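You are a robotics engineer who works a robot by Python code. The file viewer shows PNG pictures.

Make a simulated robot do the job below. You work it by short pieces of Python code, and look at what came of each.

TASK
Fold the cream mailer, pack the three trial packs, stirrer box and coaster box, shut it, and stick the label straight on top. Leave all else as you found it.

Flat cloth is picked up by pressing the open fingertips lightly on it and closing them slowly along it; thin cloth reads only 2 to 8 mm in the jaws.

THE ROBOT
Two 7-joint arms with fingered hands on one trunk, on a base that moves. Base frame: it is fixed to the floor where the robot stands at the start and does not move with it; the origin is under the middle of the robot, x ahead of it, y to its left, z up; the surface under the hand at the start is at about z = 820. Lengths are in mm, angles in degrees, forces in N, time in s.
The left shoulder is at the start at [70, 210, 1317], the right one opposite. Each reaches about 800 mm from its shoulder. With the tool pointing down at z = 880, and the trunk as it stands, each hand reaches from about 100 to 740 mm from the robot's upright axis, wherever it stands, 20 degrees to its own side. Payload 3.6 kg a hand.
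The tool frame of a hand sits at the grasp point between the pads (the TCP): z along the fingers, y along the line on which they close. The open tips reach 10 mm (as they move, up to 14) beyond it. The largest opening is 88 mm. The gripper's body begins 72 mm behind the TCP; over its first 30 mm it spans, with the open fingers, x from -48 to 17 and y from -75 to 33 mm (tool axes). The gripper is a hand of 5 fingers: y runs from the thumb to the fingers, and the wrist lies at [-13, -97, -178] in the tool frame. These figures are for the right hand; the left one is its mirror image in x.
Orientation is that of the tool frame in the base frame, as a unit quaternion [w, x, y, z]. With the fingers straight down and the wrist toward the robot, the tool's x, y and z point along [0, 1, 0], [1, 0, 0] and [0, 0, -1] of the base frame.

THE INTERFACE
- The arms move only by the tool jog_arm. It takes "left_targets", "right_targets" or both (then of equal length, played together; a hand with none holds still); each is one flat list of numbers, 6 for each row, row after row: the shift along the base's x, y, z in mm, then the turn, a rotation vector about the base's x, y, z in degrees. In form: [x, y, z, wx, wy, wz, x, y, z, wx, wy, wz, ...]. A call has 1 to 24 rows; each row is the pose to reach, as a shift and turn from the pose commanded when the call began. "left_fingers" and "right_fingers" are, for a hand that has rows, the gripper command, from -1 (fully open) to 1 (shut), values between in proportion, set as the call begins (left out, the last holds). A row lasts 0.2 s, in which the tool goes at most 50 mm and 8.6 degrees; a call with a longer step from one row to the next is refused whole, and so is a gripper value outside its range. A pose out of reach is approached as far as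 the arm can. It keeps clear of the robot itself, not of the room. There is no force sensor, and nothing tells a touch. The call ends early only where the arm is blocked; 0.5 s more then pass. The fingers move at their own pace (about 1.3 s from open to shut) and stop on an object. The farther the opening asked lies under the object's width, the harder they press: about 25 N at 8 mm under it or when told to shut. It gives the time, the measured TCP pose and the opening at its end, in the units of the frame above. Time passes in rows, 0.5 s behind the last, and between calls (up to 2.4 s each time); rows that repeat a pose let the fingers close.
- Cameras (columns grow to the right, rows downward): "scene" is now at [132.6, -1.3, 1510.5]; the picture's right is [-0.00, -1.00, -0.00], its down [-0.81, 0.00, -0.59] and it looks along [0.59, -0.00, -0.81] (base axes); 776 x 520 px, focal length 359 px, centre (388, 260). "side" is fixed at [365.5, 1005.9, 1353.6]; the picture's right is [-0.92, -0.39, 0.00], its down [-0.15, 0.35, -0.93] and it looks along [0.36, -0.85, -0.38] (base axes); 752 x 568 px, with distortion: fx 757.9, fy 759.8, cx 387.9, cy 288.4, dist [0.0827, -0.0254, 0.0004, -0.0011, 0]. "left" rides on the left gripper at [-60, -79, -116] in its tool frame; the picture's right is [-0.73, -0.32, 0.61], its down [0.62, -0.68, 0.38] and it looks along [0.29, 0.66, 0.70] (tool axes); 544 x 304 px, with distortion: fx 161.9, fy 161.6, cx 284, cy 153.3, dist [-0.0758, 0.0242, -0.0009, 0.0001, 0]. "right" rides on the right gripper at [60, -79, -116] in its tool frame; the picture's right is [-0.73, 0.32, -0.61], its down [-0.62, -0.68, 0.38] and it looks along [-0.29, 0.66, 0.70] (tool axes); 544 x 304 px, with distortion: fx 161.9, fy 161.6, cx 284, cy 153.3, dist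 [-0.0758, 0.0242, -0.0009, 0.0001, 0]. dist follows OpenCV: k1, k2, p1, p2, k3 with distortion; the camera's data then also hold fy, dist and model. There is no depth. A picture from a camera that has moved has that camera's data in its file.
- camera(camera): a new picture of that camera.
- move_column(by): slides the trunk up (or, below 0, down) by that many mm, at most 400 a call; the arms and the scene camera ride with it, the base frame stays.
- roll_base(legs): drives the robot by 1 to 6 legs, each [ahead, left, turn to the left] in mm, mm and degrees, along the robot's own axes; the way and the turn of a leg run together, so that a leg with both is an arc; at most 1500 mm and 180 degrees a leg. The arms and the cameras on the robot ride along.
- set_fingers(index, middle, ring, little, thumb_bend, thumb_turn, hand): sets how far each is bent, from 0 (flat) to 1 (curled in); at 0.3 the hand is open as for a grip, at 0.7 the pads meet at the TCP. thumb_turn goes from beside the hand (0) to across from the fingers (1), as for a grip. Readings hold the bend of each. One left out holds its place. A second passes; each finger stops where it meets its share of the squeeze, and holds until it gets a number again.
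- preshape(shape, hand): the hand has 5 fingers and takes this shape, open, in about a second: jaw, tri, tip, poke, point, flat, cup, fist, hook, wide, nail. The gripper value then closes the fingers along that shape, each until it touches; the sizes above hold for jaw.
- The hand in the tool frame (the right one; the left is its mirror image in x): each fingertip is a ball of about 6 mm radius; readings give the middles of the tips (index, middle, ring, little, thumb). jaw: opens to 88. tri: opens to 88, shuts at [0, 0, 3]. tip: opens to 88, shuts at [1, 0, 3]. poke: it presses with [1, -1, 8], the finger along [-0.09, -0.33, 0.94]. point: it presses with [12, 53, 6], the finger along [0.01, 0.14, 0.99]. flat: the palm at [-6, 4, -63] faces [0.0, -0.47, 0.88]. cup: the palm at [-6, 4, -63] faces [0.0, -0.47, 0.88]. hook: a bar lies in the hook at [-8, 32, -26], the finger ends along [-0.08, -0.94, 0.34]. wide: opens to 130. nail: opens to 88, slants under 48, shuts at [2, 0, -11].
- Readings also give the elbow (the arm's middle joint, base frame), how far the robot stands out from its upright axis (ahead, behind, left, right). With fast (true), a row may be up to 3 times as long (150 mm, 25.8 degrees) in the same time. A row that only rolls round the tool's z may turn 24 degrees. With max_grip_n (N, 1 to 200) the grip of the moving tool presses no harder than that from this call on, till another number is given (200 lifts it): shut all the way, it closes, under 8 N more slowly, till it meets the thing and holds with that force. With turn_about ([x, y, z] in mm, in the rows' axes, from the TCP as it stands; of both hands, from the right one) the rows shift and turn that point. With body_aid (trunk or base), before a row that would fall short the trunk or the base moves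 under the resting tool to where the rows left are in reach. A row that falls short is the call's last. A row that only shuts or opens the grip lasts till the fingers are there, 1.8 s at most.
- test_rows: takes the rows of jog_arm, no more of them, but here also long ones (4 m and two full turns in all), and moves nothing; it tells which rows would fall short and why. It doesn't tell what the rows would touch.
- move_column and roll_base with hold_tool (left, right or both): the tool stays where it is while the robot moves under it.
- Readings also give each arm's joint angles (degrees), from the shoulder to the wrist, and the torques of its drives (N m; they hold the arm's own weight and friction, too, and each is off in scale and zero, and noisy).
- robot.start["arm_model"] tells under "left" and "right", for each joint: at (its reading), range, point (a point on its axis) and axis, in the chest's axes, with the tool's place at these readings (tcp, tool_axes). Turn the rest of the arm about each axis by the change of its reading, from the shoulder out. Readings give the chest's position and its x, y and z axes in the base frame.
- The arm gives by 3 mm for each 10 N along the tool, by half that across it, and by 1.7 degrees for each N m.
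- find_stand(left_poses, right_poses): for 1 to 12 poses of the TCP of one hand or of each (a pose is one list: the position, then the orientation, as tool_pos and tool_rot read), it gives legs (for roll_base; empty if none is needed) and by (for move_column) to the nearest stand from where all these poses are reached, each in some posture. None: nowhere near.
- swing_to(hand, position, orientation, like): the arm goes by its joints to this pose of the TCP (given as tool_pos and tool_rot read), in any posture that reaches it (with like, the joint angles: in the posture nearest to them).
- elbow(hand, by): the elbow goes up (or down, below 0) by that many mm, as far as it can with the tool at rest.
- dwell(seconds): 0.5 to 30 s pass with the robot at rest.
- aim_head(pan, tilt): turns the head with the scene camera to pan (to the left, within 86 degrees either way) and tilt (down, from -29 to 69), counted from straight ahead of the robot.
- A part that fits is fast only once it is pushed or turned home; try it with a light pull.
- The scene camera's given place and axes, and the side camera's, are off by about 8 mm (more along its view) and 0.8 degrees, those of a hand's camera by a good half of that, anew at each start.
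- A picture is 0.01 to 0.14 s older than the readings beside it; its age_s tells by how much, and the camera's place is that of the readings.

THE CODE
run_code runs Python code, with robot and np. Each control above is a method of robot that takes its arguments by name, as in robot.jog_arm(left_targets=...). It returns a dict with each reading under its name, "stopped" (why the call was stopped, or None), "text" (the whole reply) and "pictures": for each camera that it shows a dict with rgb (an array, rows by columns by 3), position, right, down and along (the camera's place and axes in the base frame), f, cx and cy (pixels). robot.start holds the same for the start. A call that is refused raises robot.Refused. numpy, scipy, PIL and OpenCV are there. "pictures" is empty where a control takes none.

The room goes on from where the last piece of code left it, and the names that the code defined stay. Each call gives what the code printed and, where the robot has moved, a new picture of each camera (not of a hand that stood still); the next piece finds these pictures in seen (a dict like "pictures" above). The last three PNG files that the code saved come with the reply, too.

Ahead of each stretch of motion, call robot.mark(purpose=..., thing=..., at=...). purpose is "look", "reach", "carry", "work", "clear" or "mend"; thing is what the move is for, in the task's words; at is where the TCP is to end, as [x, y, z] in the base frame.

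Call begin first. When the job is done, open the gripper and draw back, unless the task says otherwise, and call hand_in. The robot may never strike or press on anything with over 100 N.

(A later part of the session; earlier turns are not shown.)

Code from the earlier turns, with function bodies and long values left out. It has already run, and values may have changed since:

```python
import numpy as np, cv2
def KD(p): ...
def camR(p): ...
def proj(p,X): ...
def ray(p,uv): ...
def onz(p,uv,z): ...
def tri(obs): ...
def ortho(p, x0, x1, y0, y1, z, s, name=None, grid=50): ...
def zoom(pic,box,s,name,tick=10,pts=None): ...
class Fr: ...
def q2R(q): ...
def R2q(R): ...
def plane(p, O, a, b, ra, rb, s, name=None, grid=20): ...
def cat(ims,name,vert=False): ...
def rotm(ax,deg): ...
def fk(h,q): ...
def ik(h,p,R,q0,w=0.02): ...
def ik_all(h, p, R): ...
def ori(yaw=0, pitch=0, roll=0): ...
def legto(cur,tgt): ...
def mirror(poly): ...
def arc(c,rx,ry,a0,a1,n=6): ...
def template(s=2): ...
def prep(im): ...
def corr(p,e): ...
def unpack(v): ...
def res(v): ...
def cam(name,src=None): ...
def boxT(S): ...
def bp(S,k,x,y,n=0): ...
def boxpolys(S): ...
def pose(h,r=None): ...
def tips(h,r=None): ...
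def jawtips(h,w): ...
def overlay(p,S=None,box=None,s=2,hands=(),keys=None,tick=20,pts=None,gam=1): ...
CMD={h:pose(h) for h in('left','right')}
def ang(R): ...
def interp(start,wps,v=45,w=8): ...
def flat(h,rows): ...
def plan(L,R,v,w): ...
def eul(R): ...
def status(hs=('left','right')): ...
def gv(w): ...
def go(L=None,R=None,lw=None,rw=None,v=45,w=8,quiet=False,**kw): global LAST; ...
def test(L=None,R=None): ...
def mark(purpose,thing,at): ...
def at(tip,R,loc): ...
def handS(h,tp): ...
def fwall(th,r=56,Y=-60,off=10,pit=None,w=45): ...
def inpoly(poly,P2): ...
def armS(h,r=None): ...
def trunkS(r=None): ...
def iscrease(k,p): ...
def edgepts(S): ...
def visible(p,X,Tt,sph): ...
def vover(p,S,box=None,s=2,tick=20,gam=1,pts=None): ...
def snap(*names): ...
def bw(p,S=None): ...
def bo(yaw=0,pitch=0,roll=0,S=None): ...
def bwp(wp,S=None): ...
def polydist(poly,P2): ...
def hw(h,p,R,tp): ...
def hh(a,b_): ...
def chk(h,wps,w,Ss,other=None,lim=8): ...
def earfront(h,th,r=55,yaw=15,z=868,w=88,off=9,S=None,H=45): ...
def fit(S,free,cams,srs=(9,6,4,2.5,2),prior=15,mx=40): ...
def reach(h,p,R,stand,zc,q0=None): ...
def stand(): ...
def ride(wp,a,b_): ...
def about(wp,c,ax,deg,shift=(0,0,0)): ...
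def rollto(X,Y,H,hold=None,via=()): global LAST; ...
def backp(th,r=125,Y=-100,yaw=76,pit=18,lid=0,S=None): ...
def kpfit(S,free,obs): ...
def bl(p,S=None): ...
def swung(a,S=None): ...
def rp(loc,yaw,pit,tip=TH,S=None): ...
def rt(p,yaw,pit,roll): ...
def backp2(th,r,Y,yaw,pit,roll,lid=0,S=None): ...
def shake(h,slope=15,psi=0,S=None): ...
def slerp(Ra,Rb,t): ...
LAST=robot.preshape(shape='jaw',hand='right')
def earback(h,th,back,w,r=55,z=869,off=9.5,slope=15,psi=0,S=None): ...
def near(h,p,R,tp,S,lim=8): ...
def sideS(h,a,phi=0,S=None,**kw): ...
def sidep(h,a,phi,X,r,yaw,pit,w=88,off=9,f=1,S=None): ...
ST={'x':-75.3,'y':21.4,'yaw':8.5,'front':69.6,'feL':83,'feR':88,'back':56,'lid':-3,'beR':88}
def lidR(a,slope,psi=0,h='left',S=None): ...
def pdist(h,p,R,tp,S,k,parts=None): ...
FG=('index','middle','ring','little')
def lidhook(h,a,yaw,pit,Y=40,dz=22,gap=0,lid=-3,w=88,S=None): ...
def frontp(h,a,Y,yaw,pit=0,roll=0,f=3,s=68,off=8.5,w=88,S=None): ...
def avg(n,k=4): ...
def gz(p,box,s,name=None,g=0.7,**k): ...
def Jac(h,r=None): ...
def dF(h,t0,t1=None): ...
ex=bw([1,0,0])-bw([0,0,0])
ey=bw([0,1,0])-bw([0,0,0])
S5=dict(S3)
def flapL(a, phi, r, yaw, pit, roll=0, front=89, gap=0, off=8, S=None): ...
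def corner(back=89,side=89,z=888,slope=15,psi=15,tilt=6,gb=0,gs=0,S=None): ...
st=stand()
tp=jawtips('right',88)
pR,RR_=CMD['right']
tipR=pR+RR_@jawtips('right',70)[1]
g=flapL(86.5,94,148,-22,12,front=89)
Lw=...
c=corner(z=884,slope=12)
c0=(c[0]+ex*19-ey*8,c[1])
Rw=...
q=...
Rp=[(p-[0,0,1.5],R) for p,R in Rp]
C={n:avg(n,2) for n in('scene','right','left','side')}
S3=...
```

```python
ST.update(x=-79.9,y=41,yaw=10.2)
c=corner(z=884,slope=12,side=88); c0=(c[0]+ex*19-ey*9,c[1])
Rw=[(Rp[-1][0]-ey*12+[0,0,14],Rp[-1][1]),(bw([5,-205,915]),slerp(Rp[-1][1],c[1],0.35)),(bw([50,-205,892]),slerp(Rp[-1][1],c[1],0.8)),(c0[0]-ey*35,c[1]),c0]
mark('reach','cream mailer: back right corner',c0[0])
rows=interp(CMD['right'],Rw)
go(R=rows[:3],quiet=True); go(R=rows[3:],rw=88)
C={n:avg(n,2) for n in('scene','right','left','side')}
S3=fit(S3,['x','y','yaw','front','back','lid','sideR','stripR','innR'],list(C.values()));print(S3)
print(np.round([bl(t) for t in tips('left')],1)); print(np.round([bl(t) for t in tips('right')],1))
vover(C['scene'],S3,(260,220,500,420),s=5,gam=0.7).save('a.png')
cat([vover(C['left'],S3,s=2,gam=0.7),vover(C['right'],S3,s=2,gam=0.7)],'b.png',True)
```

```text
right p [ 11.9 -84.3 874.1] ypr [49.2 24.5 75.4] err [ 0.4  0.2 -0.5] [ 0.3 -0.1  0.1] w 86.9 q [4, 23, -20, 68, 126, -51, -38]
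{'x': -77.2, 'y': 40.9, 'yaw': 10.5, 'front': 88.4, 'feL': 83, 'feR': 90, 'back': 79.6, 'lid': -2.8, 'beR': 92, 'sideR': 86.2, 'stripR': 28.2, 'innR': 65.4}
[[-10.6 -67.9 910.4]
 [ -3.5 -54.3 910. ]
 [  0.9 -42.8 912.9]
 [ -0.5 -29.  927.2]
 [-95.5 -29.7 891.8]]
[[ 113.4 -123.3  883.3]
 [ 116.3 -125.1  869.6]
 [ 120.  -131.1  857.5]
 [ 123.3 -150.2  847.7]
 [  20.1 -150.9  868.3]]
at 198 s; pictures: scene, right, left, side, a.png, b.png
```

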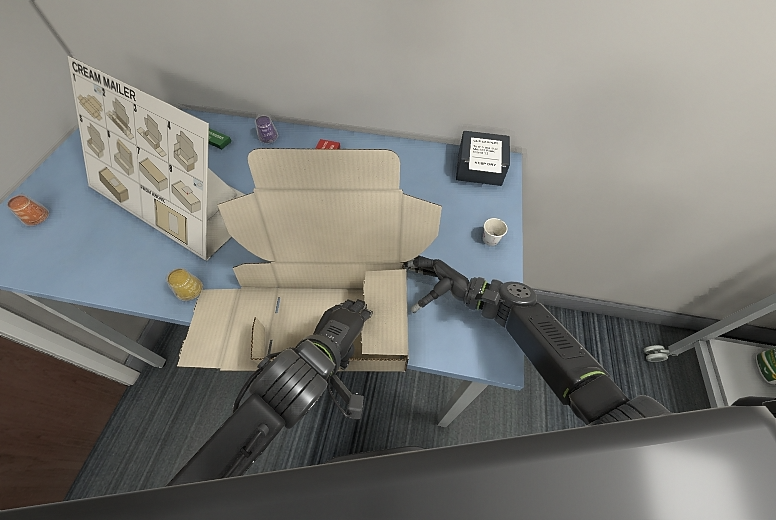

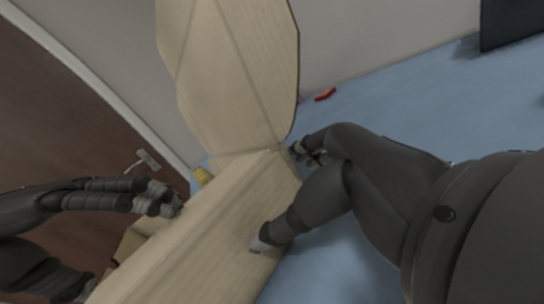

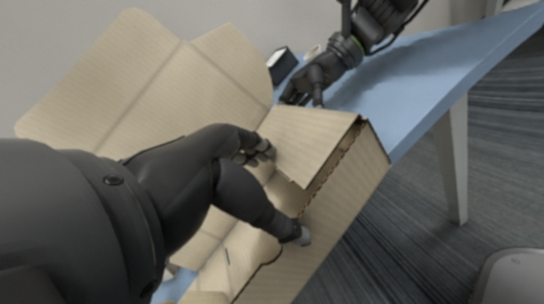

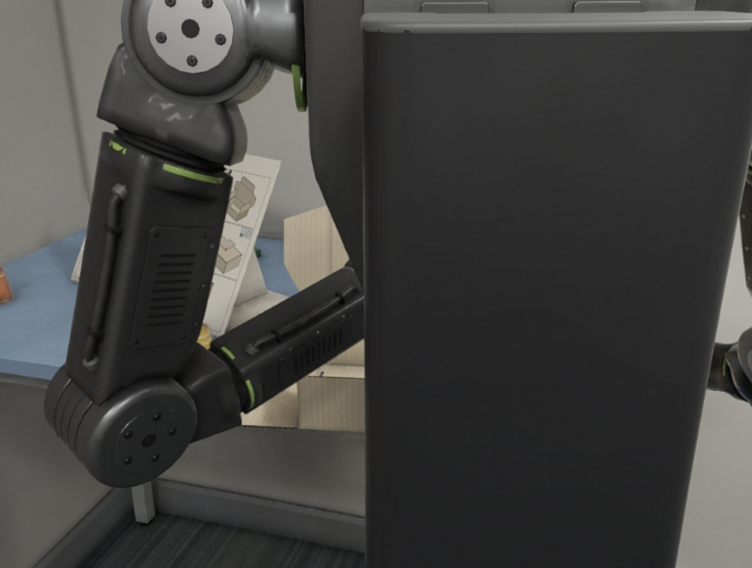

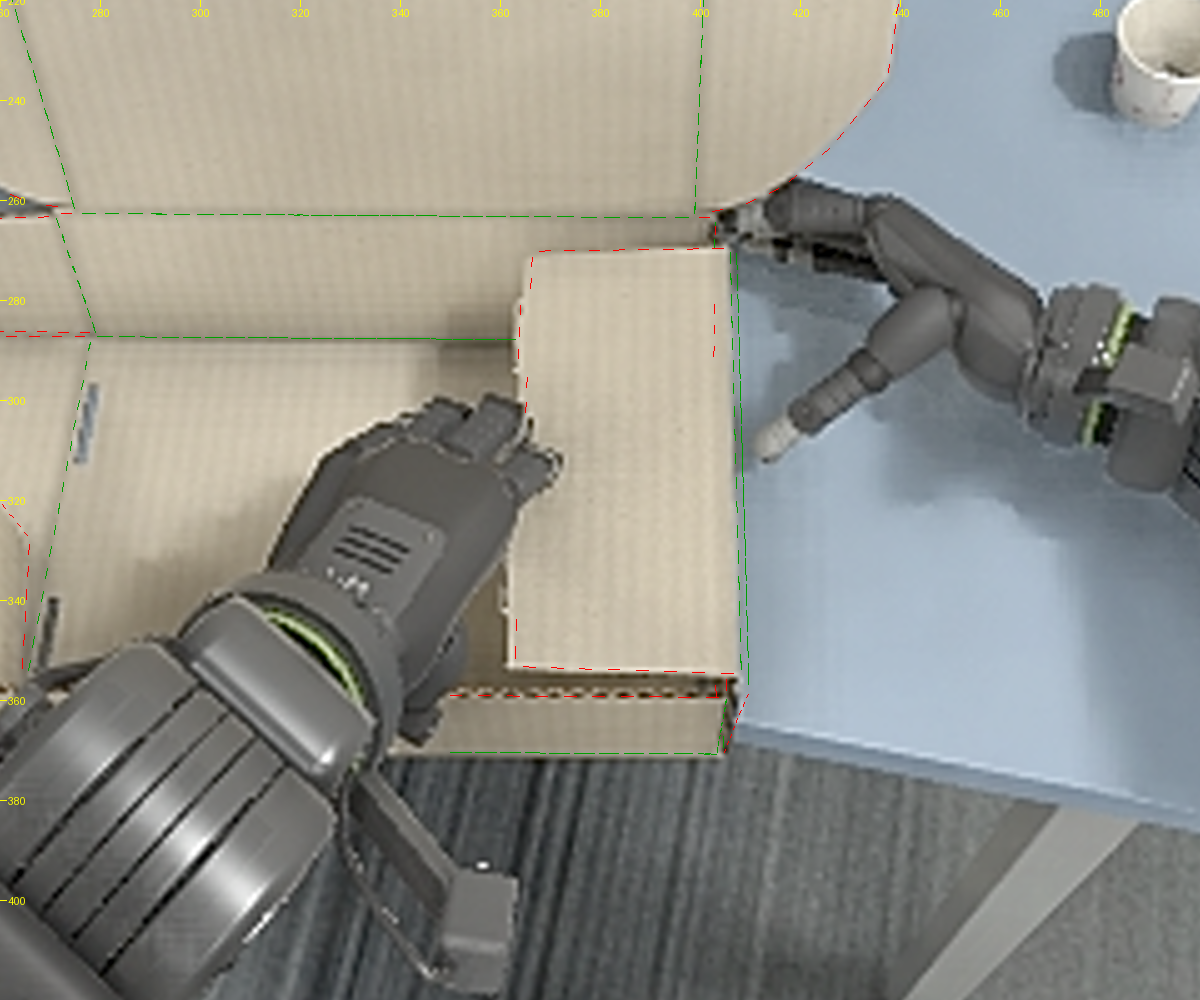

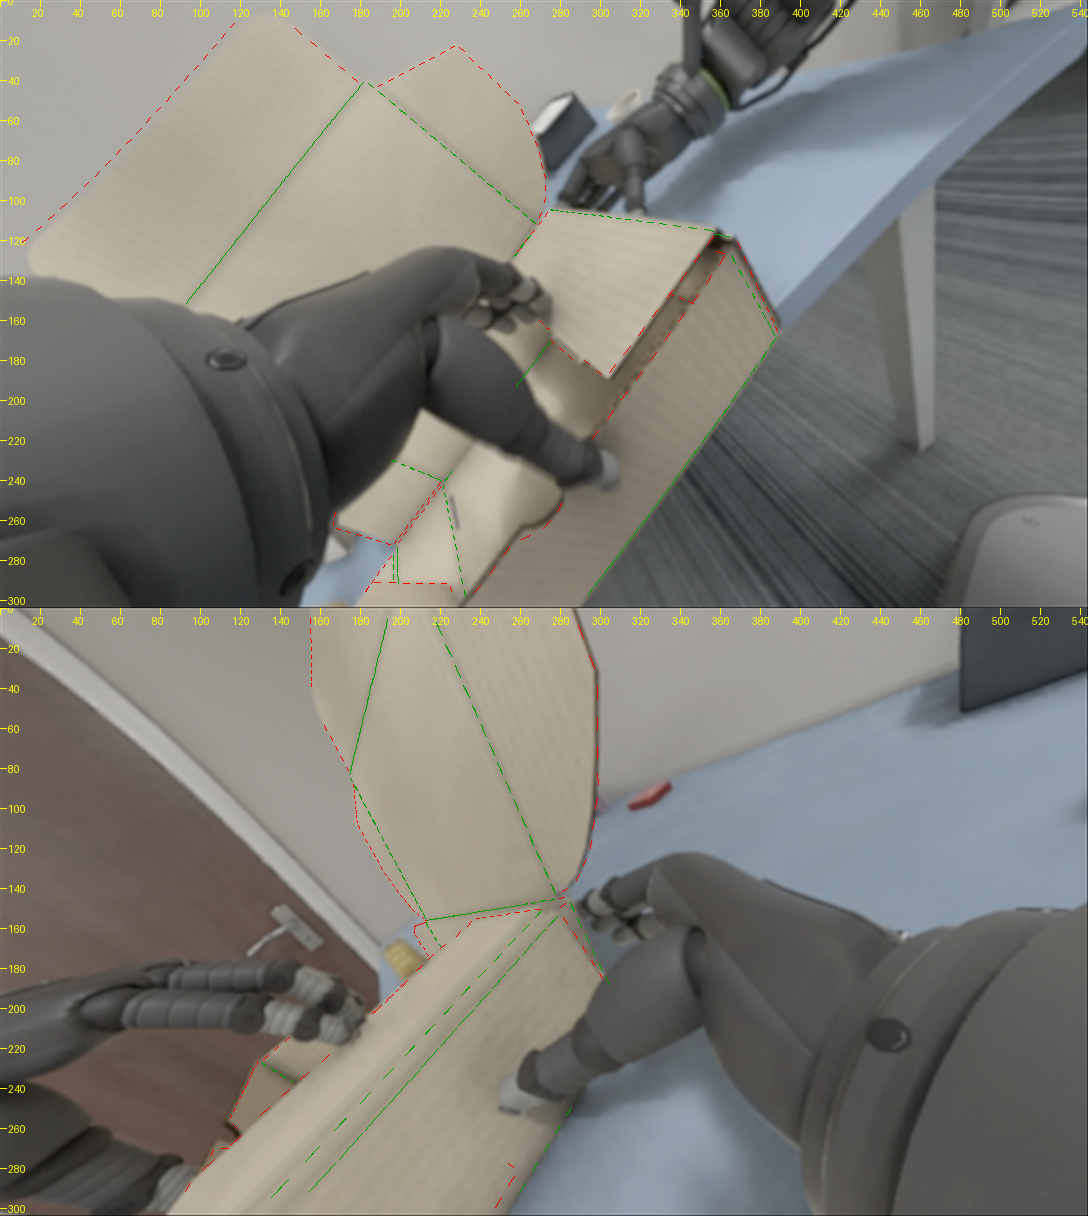

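```python
ST.update(x=-78.3,y=41,yaw=10.4)
c=corner(z=884,slope=12,side=89,back=89.5)
mark('work','cream mailer: back wall upright',c[0])
go(R=[(c[0]+ex*10-ey*3,c[1],10),(*c,6)])
C={n:avg(n,2) for n in('scene','right','left','side')}
S3=fit({**S3,'back':88,'sideR':88,'stripR':38,'innR':55},['x','y','yaw','front','back','lid','sideR','stripR','innR'],list(C.values()));print(S3)
print(np.round([bl(t) for t in tips('left')],1)); print(np.round([bl(t) for t in tips('right')],1))
vover(C['scene'],S3,(220,160,500,420),s=4,gam=0.7).save('a.png')
cat([vover(C['left'],S3,s=2,gam=0.7),vover(C['right'],S3,s=2,gam=0.7)],'b.png',True)
```

```text
right p [ -6.6 -78.1 872.7] ypr [49.2 24.5 75.4] err [ 0.8 -0.1 -1.9] [ 0.3 -0.1 -0.1] w 86.4 q [1, 22, -20, 72, 125, -49, -38]
{'x': -80.9, 'y': 44.1, 'yaw': 10.9, 'front': 87.9, 'feL': 83, 'feR': 90, 'back': 88.7, 'lid': -2.7, 'beR': 92, 'sideR': 83.9, 'stripR': 23.0, 'innR': 71.8}
[[ -12.5  -67.5  910.3]
 [  -6.8  -54.7  909.7]
 [  -0.9  -42.5  912.8]
 [  -2.3  -28.7  927.1]
 [-101.3  -25.5  890.6]]
[[  96.  -114.5  882.2]
 [  97.2 -115.8  868.2]
 [ 100.9 -121.7  856.1]
 [ 104.1 -140.8  846.3]
 [   1.  -141.2  866.9]]
at 200 s; pictures: scene, right, side, a.png, b.png
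```

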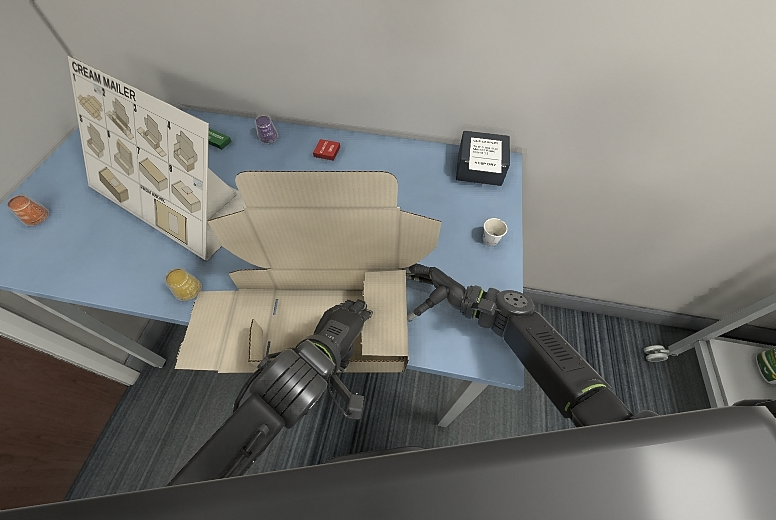

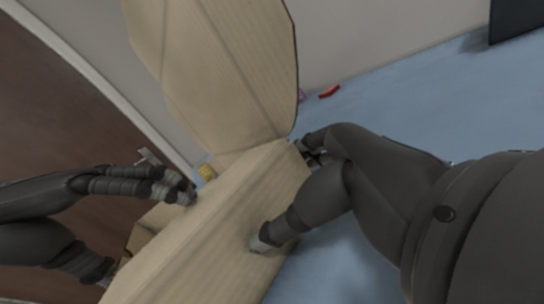

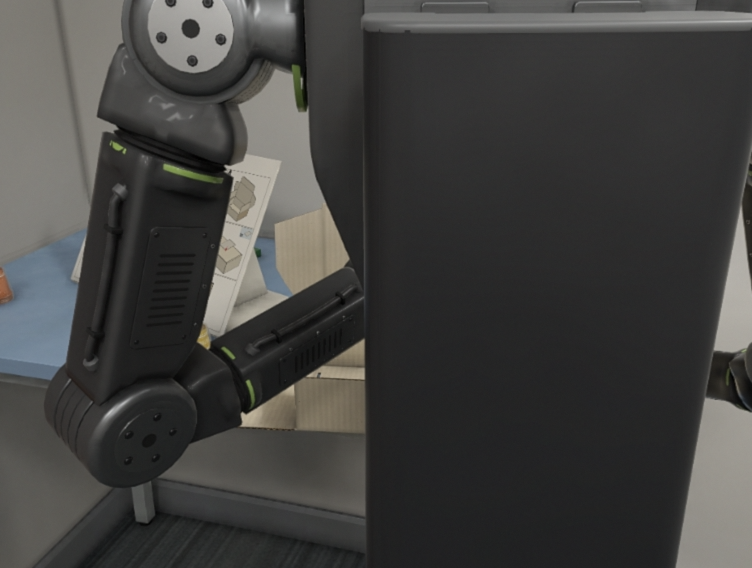

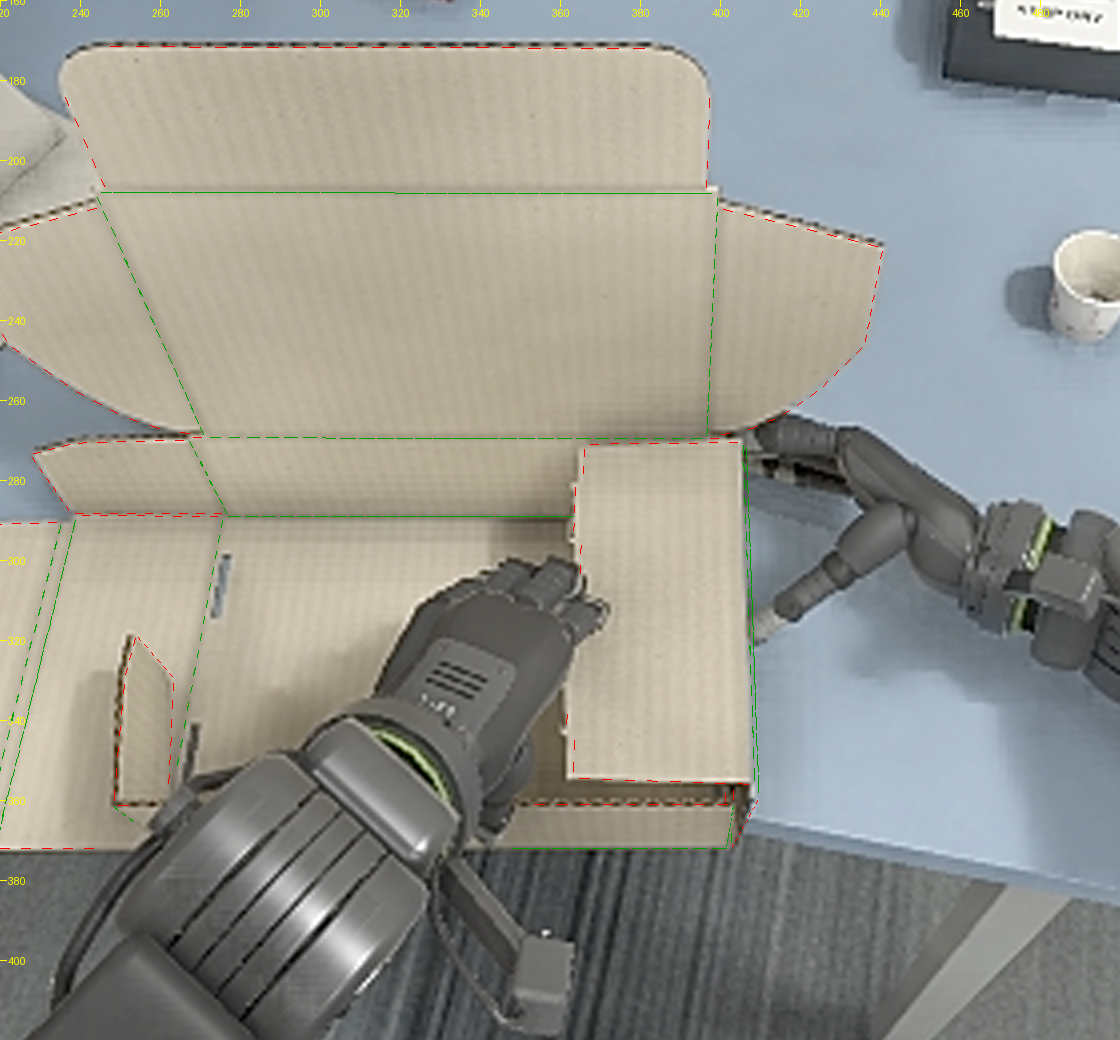

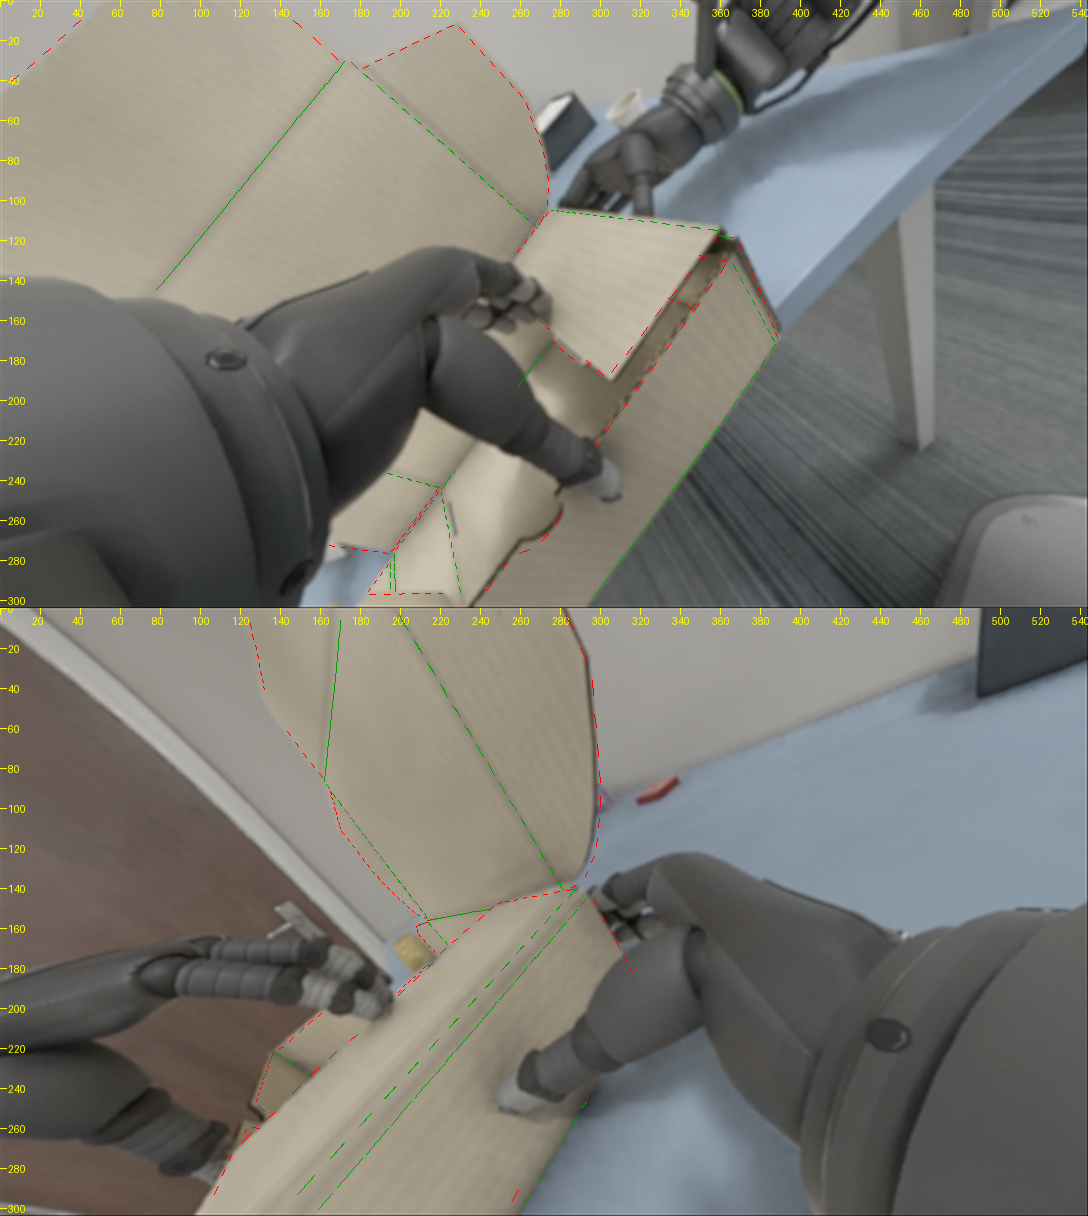

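```python
ST.update(x=-80.3,y=43.5,yaw=10.8); ex=bw([1,0,0])-bw([0,0,0]); ey=bw([0,1,0])-bw([0,0,0])
c=corner(z=886,slope=10,side=89,back=89.5,tilt=-3); tp=jawtips('right',88)
print(np.round([bl(t) for t in c[0]+tp@c[1].T]).tolist(),near('right',*c,tp,{**S3,'back':89.5,'lid':-2,'sideR':89},10))
Lw=[flapL(89,phi,r,-22,pit,front=89.5) for phi,r,pit in[(98,146,11),(112,145,9),(126,143,7)]]
print([np.round(bl(p+R@jawtips('left',88)[0])).tolist() for p,R in [CMD['left']]+Lw])
mark('work','cream mailer: roll the right flap in',Lw[-1][0])
TQL=LAST['left_joint torques']
go(R=[c],L=[(*Lw[0],4)]+Lw[1:],v=9,w=4.6)
print('dF',dF('left',TQL))
C={n:avg(n,2) for n in('scene','right','left','side')}
S3=fit({**S3,'sideR':88,'stripR':55,'innR':70},['x','y','yaw','front','back','lid','sideR','stripR','innR'],list(C.values()));print(S3)
print(np.round([bl(t) for t in tips('left')],1)); print(np.round([bl(t) for t in tips('right')],1))
vover(C['scene'],S3,(220,160,500,420),s=4,gam=0.7).save('a.png')
cat([vover(C['left'],S3,s=2,gam=0.7),vover(C['right'],S3,s=2,gam=0.7)],'b.png',True)
```

```text
[[95.0, -114.0, 886.0], [95.0, -116.0, 872.0], [96.0, -121.0, 859.0], [100.0, -138.0, 848.0], [-1.0, -142.0, 886.0]] ['back:middle-0', 'lid:index-8', 'feR:thumb-6', 'beR:ring+2', 'sideR:thumb-1', 'stripR:thumb-7', 'wingR:index-9']
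[[-9.0, -71.0, 909.0], [-8.0, -67.0, 904.0], [-9.0, -69.0, 889.0], [-11.0, -75.0, 875.0]]
left p [-127.1  -17.   871.9] ypr [-10.9   7.   -0.2] err [-2.1  0.8  0.7] [-0.2  0.   0.3] w 79.4 q [-9, 18, -45, 118, -9, -57, 23]
right p [ -8.3 -74.6 882.9] ypr [  9.6 -16.4  80.3] err [ 0.9  0.8 -1. ] [-0.  -0.2 -0. ] w 87.8 q [2, 25, -23, 74, 124, -46, -25]
dF [ 0.1 -0.6 -1. ]
{'x': -81.9, 'y': 45.6, 'yaw': 10.3, 'front': 88.4, 'feL': 83, 'feR': 90, 'back': 90.1, 'lid': -4.5, 'beR': 92, 'sideR': 84.5, 'stripR': 50.7, 'innR': 76.3}
[[ -12.8  -73.6  876.1]
 [  -7.4  -60.8  875. ]
 [  -2.1  -47.9  877.9]
 [  -2.4  -34.6  892.7]
 [-101.9  -33.   865.3]]
[[  96.7 -113.9  884.5]
 [  95.4 -114.9  871. ]
 [  97.  -120.5  858.2]
 [  98.6 -139.3  847.6]
 [   0.2 -140.8  884.8]]
at 203 s; pictures: scene, right, left, side, a.png, b.png
```

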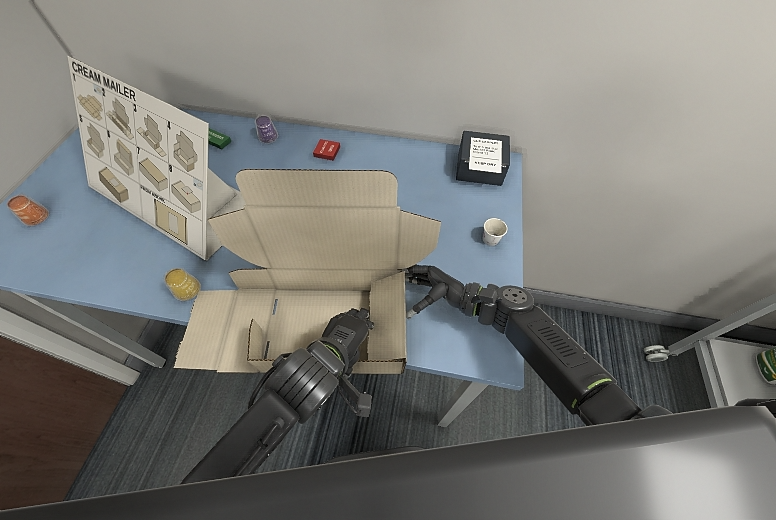

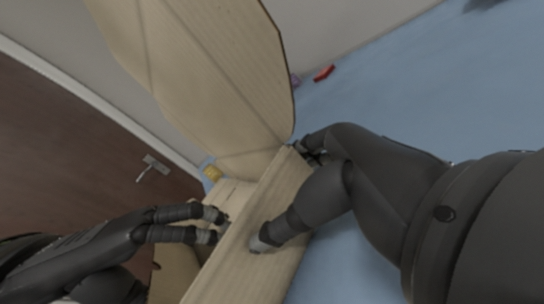

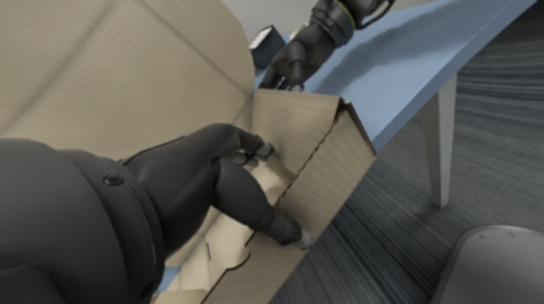

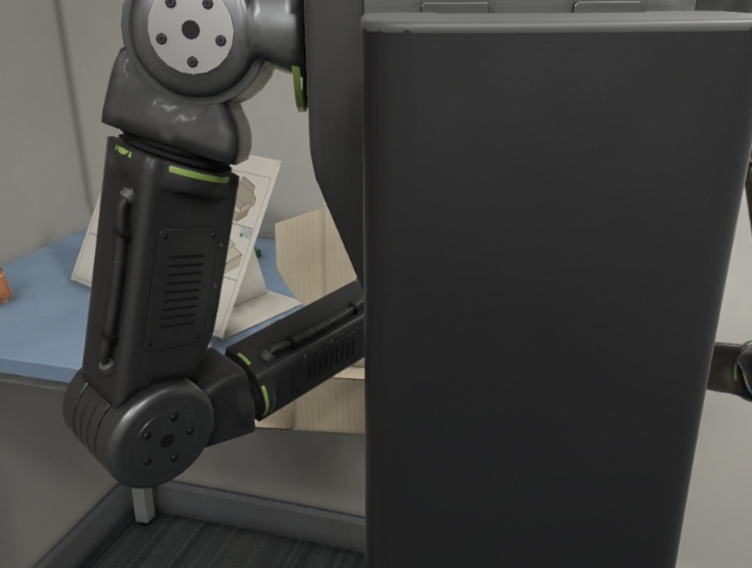

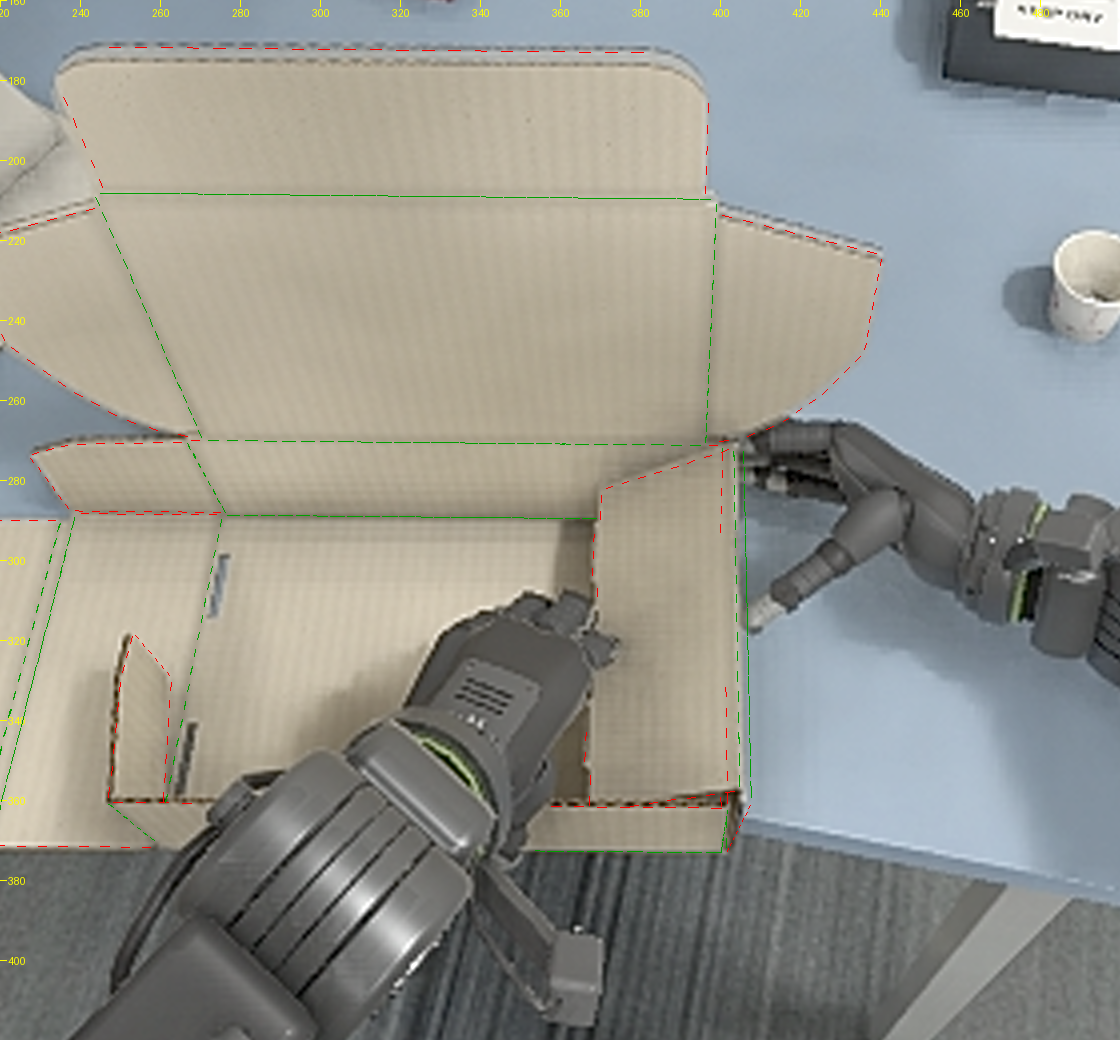

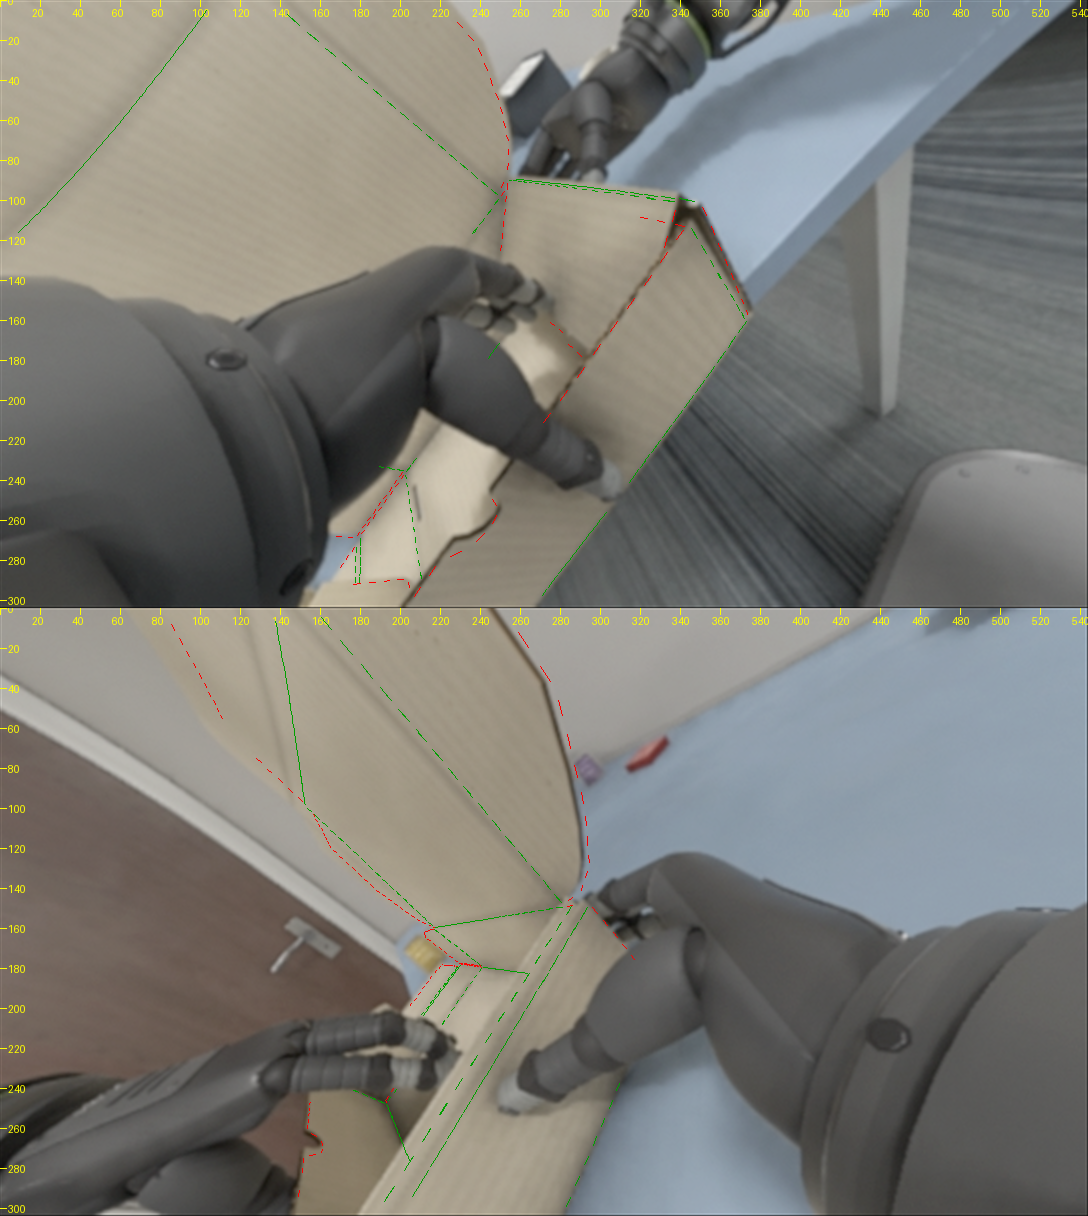

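```python
ST.update(x=-81,y=45,yaw=10.5); ex=bw([1,0,0])-bw([0,0,0]); ey=bw([0,1,0])-bw([0,0,0])
Lw=[flapL(89,phi,r,-22,pit,front=89.5) for phi,r,pit in[(138,141,6),(150,139,5),(162,137,4)]]
print([np.round(bl(p+R@jawtips('left',88)[0])).tolist() for p,R in [CMD['left']]+Lw])
mark('work','cream mailer: roll the right flap in',Lw[-1][0])
pR,RR_=CMD['right']
go(R=[(pR+ey*3.5,RR_,2)],L=Lw,v=9)
print('dF',dF('left',TQL))
C={n:avg(n,1) for n in('scene','right','left','side')}
S3=fit({**S3,'sideR':87,'stripR':72,'innR':88},['x','y','yaw','front','back','lid','sideR','stripR','innR'],list(C.values()));print(S3)
print(np.round([bl(t) for t in tips('left')],1)); print(np.round([bl(t) for t in tips('right')],1))
vover(C['scene'],S3,(300,240,460,400),s=7,gam=0.7).save('a.png')
cat([vover(C['left'],S3,(150,40,430,240),s=4,gam=0.7),vover(C['right'],S3,(120,100,400,304),s=4,gam=0.7)],'b.png',True)
```

```text
[[-10.0, -77.0, 875.0], [-13.0, -83.0, 866.0], [-16.0, -92.0, 858.0], [-18.0, -102.0, 853.0]]
left p [-129.1  -43.2  852.6] ypr [-11.4   4.5  -0.1] err [-1.   0.8  0.9] [-0.1 -0.5  0.1] w 74.9 q [-8, 14, -47, 113, -12, -58, 23]
right p [ -9.5 -72.6 882.3] ypr [  8.7 -17.5  80.3] err [ 0.3 -0.6 -1.6] [ 0.  -0.   0.2] w 86.3 q [2, 25, -23, 74, 124, -46, -25]
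dF [ 2.7 -5.8 -2.5]
{'x': -83.0, 'y': 43.1, 'yaw': 10.4, 'front': 90.5, 'feL': 83, 'feR': 90, 'back': 87.3, 'lid': -2.1, 'beR': 92, 'sideR': 87.2, 'stripR': 69.4, 'innR': 79.7}
[[ -26.9  -97.1  851.7]
 [ -13.4  -88.3  853.5]
 [  -8.   -75.4  856.4]
 [  -7.6  -62.4  871.5]
 [-106.9  -62.1  847.9]]
[[  95.8 -111.9  883.7]
 [  95.5 -113.6  870.3]
 [  97.1 -119.1  857.5]
 [  98.8 -137.9  846.8]
 [  -1.  -140.6  885.1]]
at 205 s; pictures: scene, right, left, side, a.png, b.png
```

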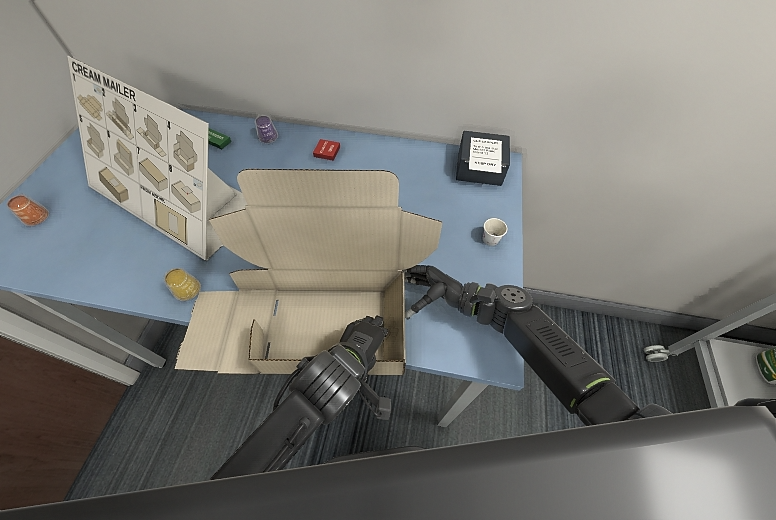

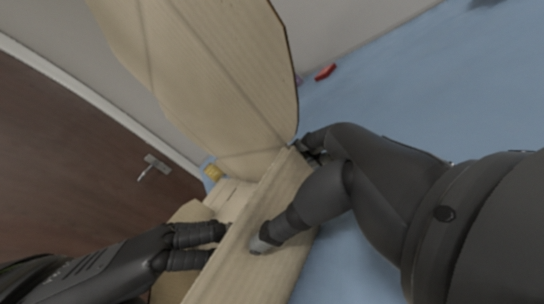

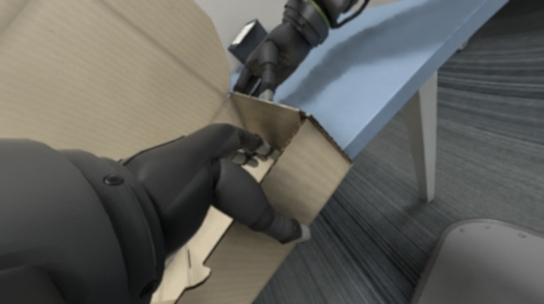

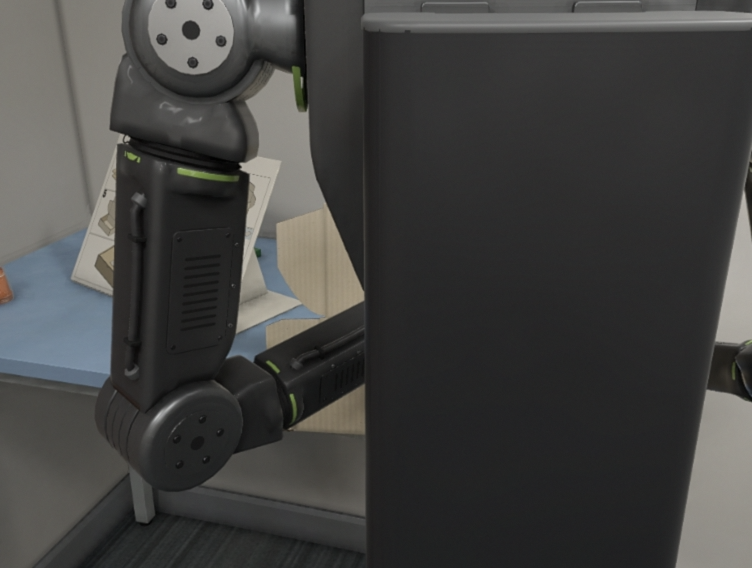

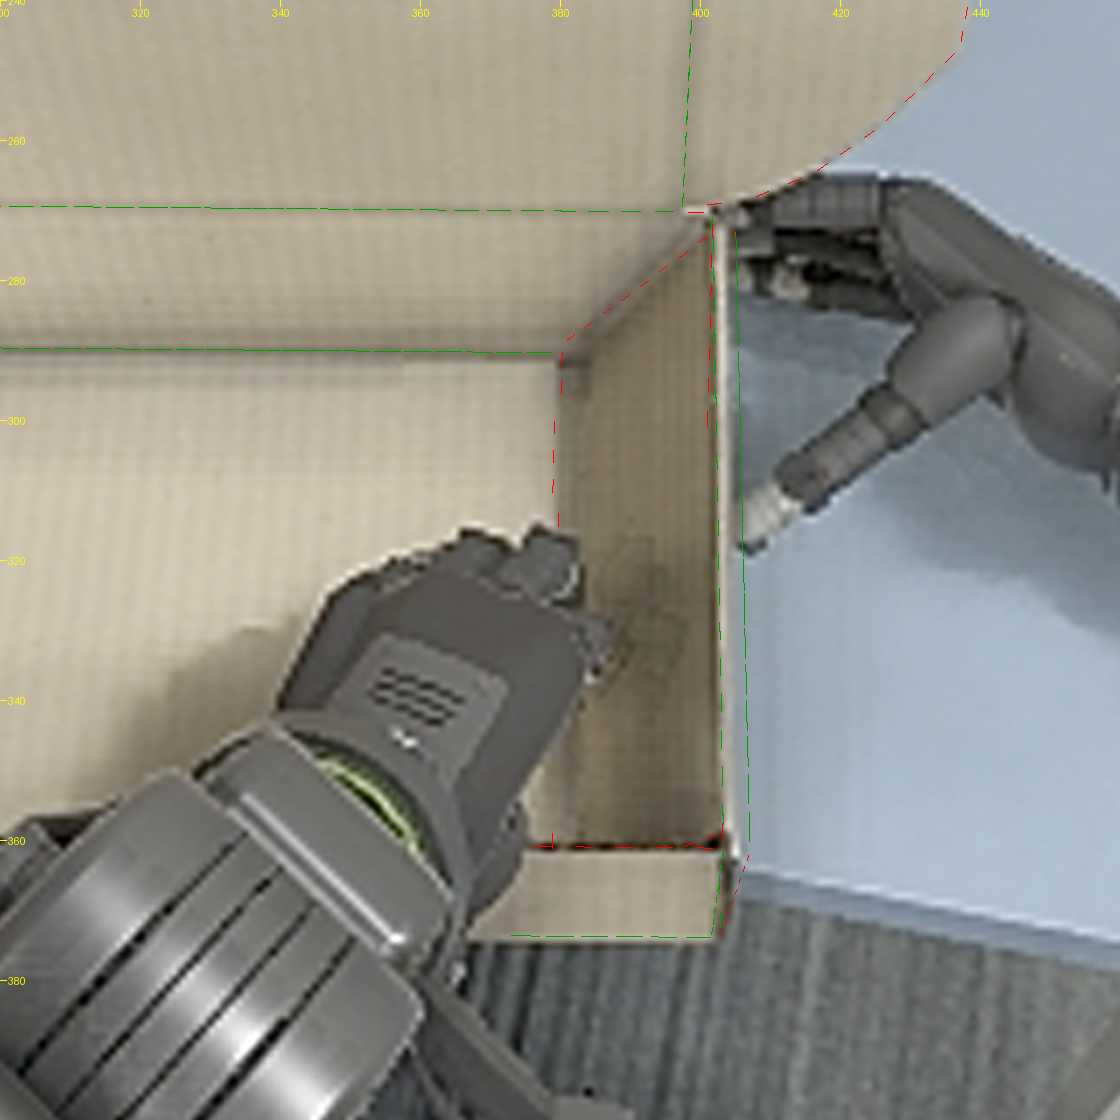

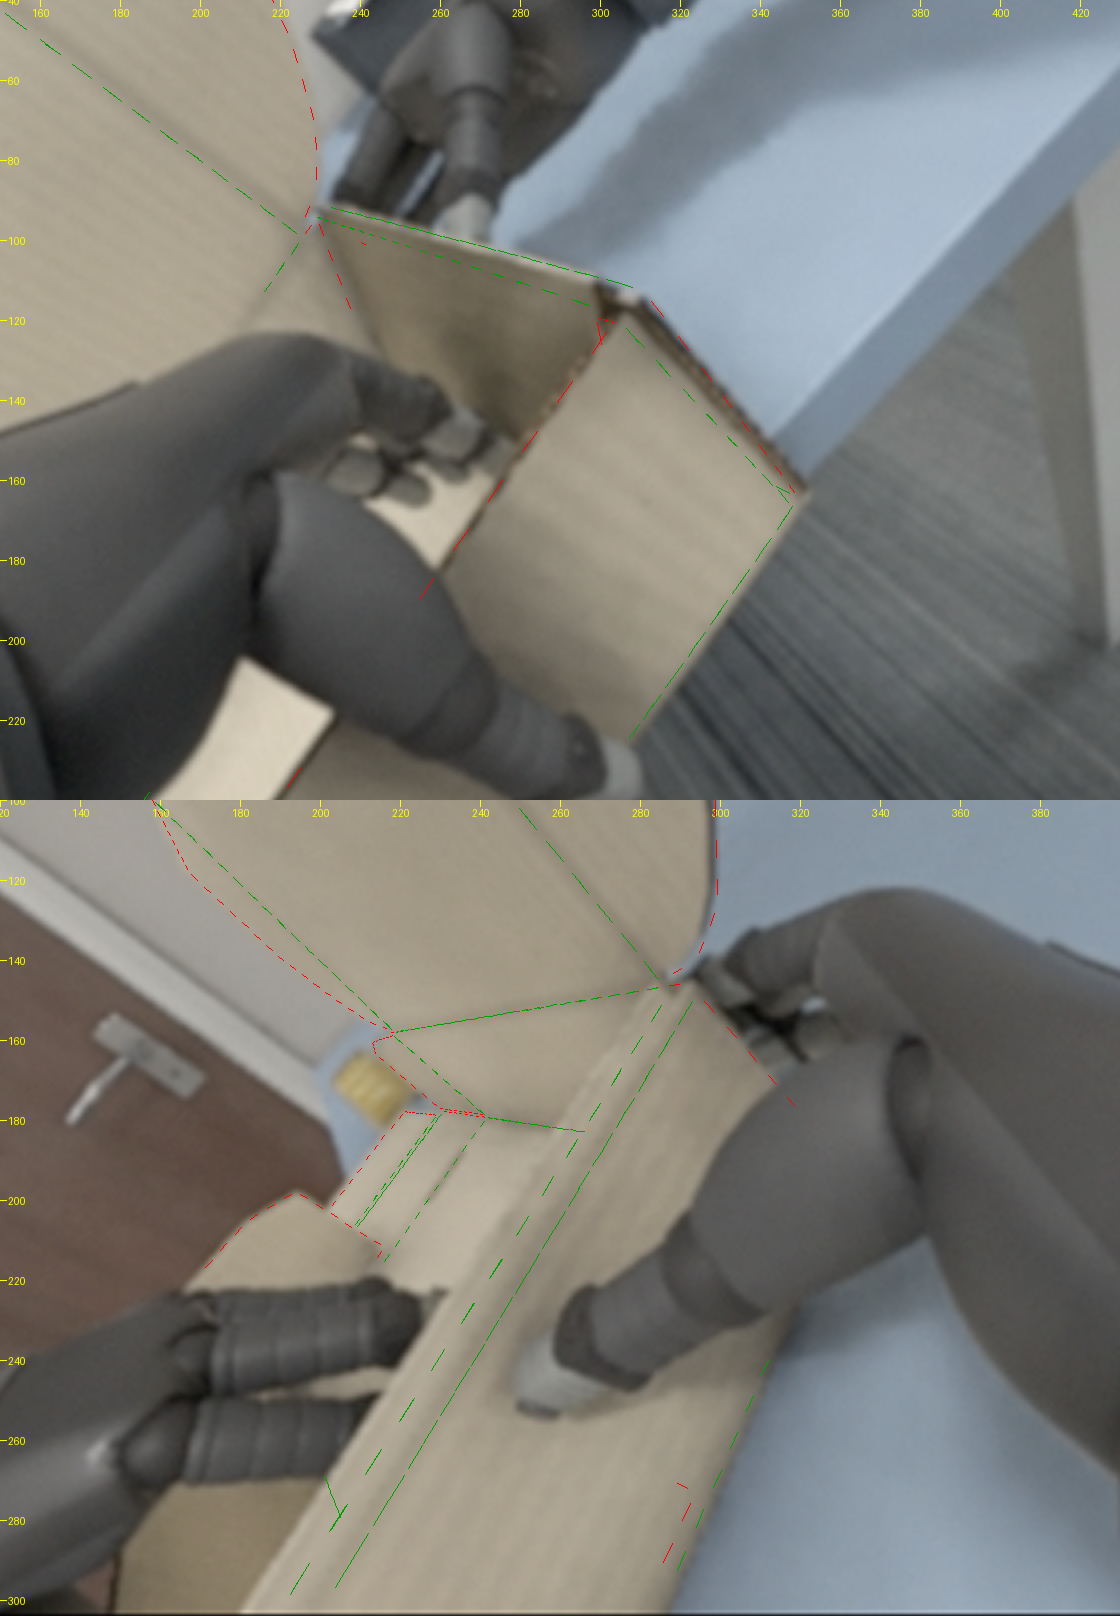

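```python
ST.update(x=-82,y=43.5,yaw=10.4); ex=bw([1,0,0])-bw([0,0,0]); ey=bw([0,1,0])-bw([0,0,0])
Lw=[flapL(89.5,phi,r,yaw,pit,front=89.5,off=7) for phi,r,yaw,pit in[(170,136,-16,4),(180,135,-11,4)]]
print([np.round(bl(p+R@jawtips('left',88)[0])).tolist() for p,R in [CMD['left']]+Lw])
chk('left',Lw,88,[sideS('right',89.5,f,front=89.5,back=89) for f in(170,180)])
mark('work','cream mailer: press the right flap into its slots',Lw[-1][0])
go(L=Lw,v=7,w=4)
print('dF',dF('left',TQL))
C={n:avg(n,1) for n in('scene','right','left','side')}
S3=fit({**S3,'sideR':89,'stripR':85,'innR':89},['x','y','yaw','front','back','lid','sideR','stripR','innR'],list(C.values()));print(S3)
print(np.round([bl(t) for t in tips('left')],1)); print(np.round([bl(t) for t in tips('right')],1))
cat([gz(C['scene'],(340,250,440,390),7),vover(C['scene'],S3,(340,250,440,390),s=7,gam=0.7)],'a.png',False)
cat([vover(C['left'],S3,(150,40,430,240),s=4,gam=0.7),vover(C['right'],S3,(120,100,400,304),s=4,gam=0.7)],'b.png',True)
```

```text
[[-17.0, -101.0, 853.0], [-17.0, -110.0, 850.0], [-16.0, -119.0, 849.0]]
0 [-128  -58  849] ['front:thumb--0', 'stripR:index+6', 'innR:index--0'] | hands index/thumb 21
1 [-126  -71  847] ['front:thumb--0', 'feR:index+2', 'sideR:index+3', 'stripR:index--4', 'innR:index--4'] | hands index/thumb 14
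left p [-127.   -67.9  847.9] ypr [-0.1  4.2  0.3] err [-0.7  2.8  0.8] [ 0.3 -0.2  0.5] w 78.3 q [-10, 6, -50, 108, -27, -62, 36]
dF [  3.2 -12.8  -2.8]
{'x': -90.6, 'y': 37.6, 'yaw': 14.3, 'front': 90.5, 'feL': 83, 'feR': 90, 'back': 87.8, 'lid': -2.6, 'beR': 92, 'sideR': 86.4, 'stripR': 62.9, 'innR': 124.0}
[[ -27.  -111.8  846.4]
 [ -13.4 -101.7  848.6]
 [ -10.5  -88.   851.6]
 [ -12.7  -75.3  866.8]
 [-113.4  -92.7  843.3]]
[[  97.3 -111.8  884.8]
 [  96.9 -113.4  871.4]
 [  98.6 -119.   858.6]
 [ 100.6 -137.8  847.9]
 [   0.8 -141.7  886.2]]
at 207 s; pictures: scene, left, side, a.png, b.png
```

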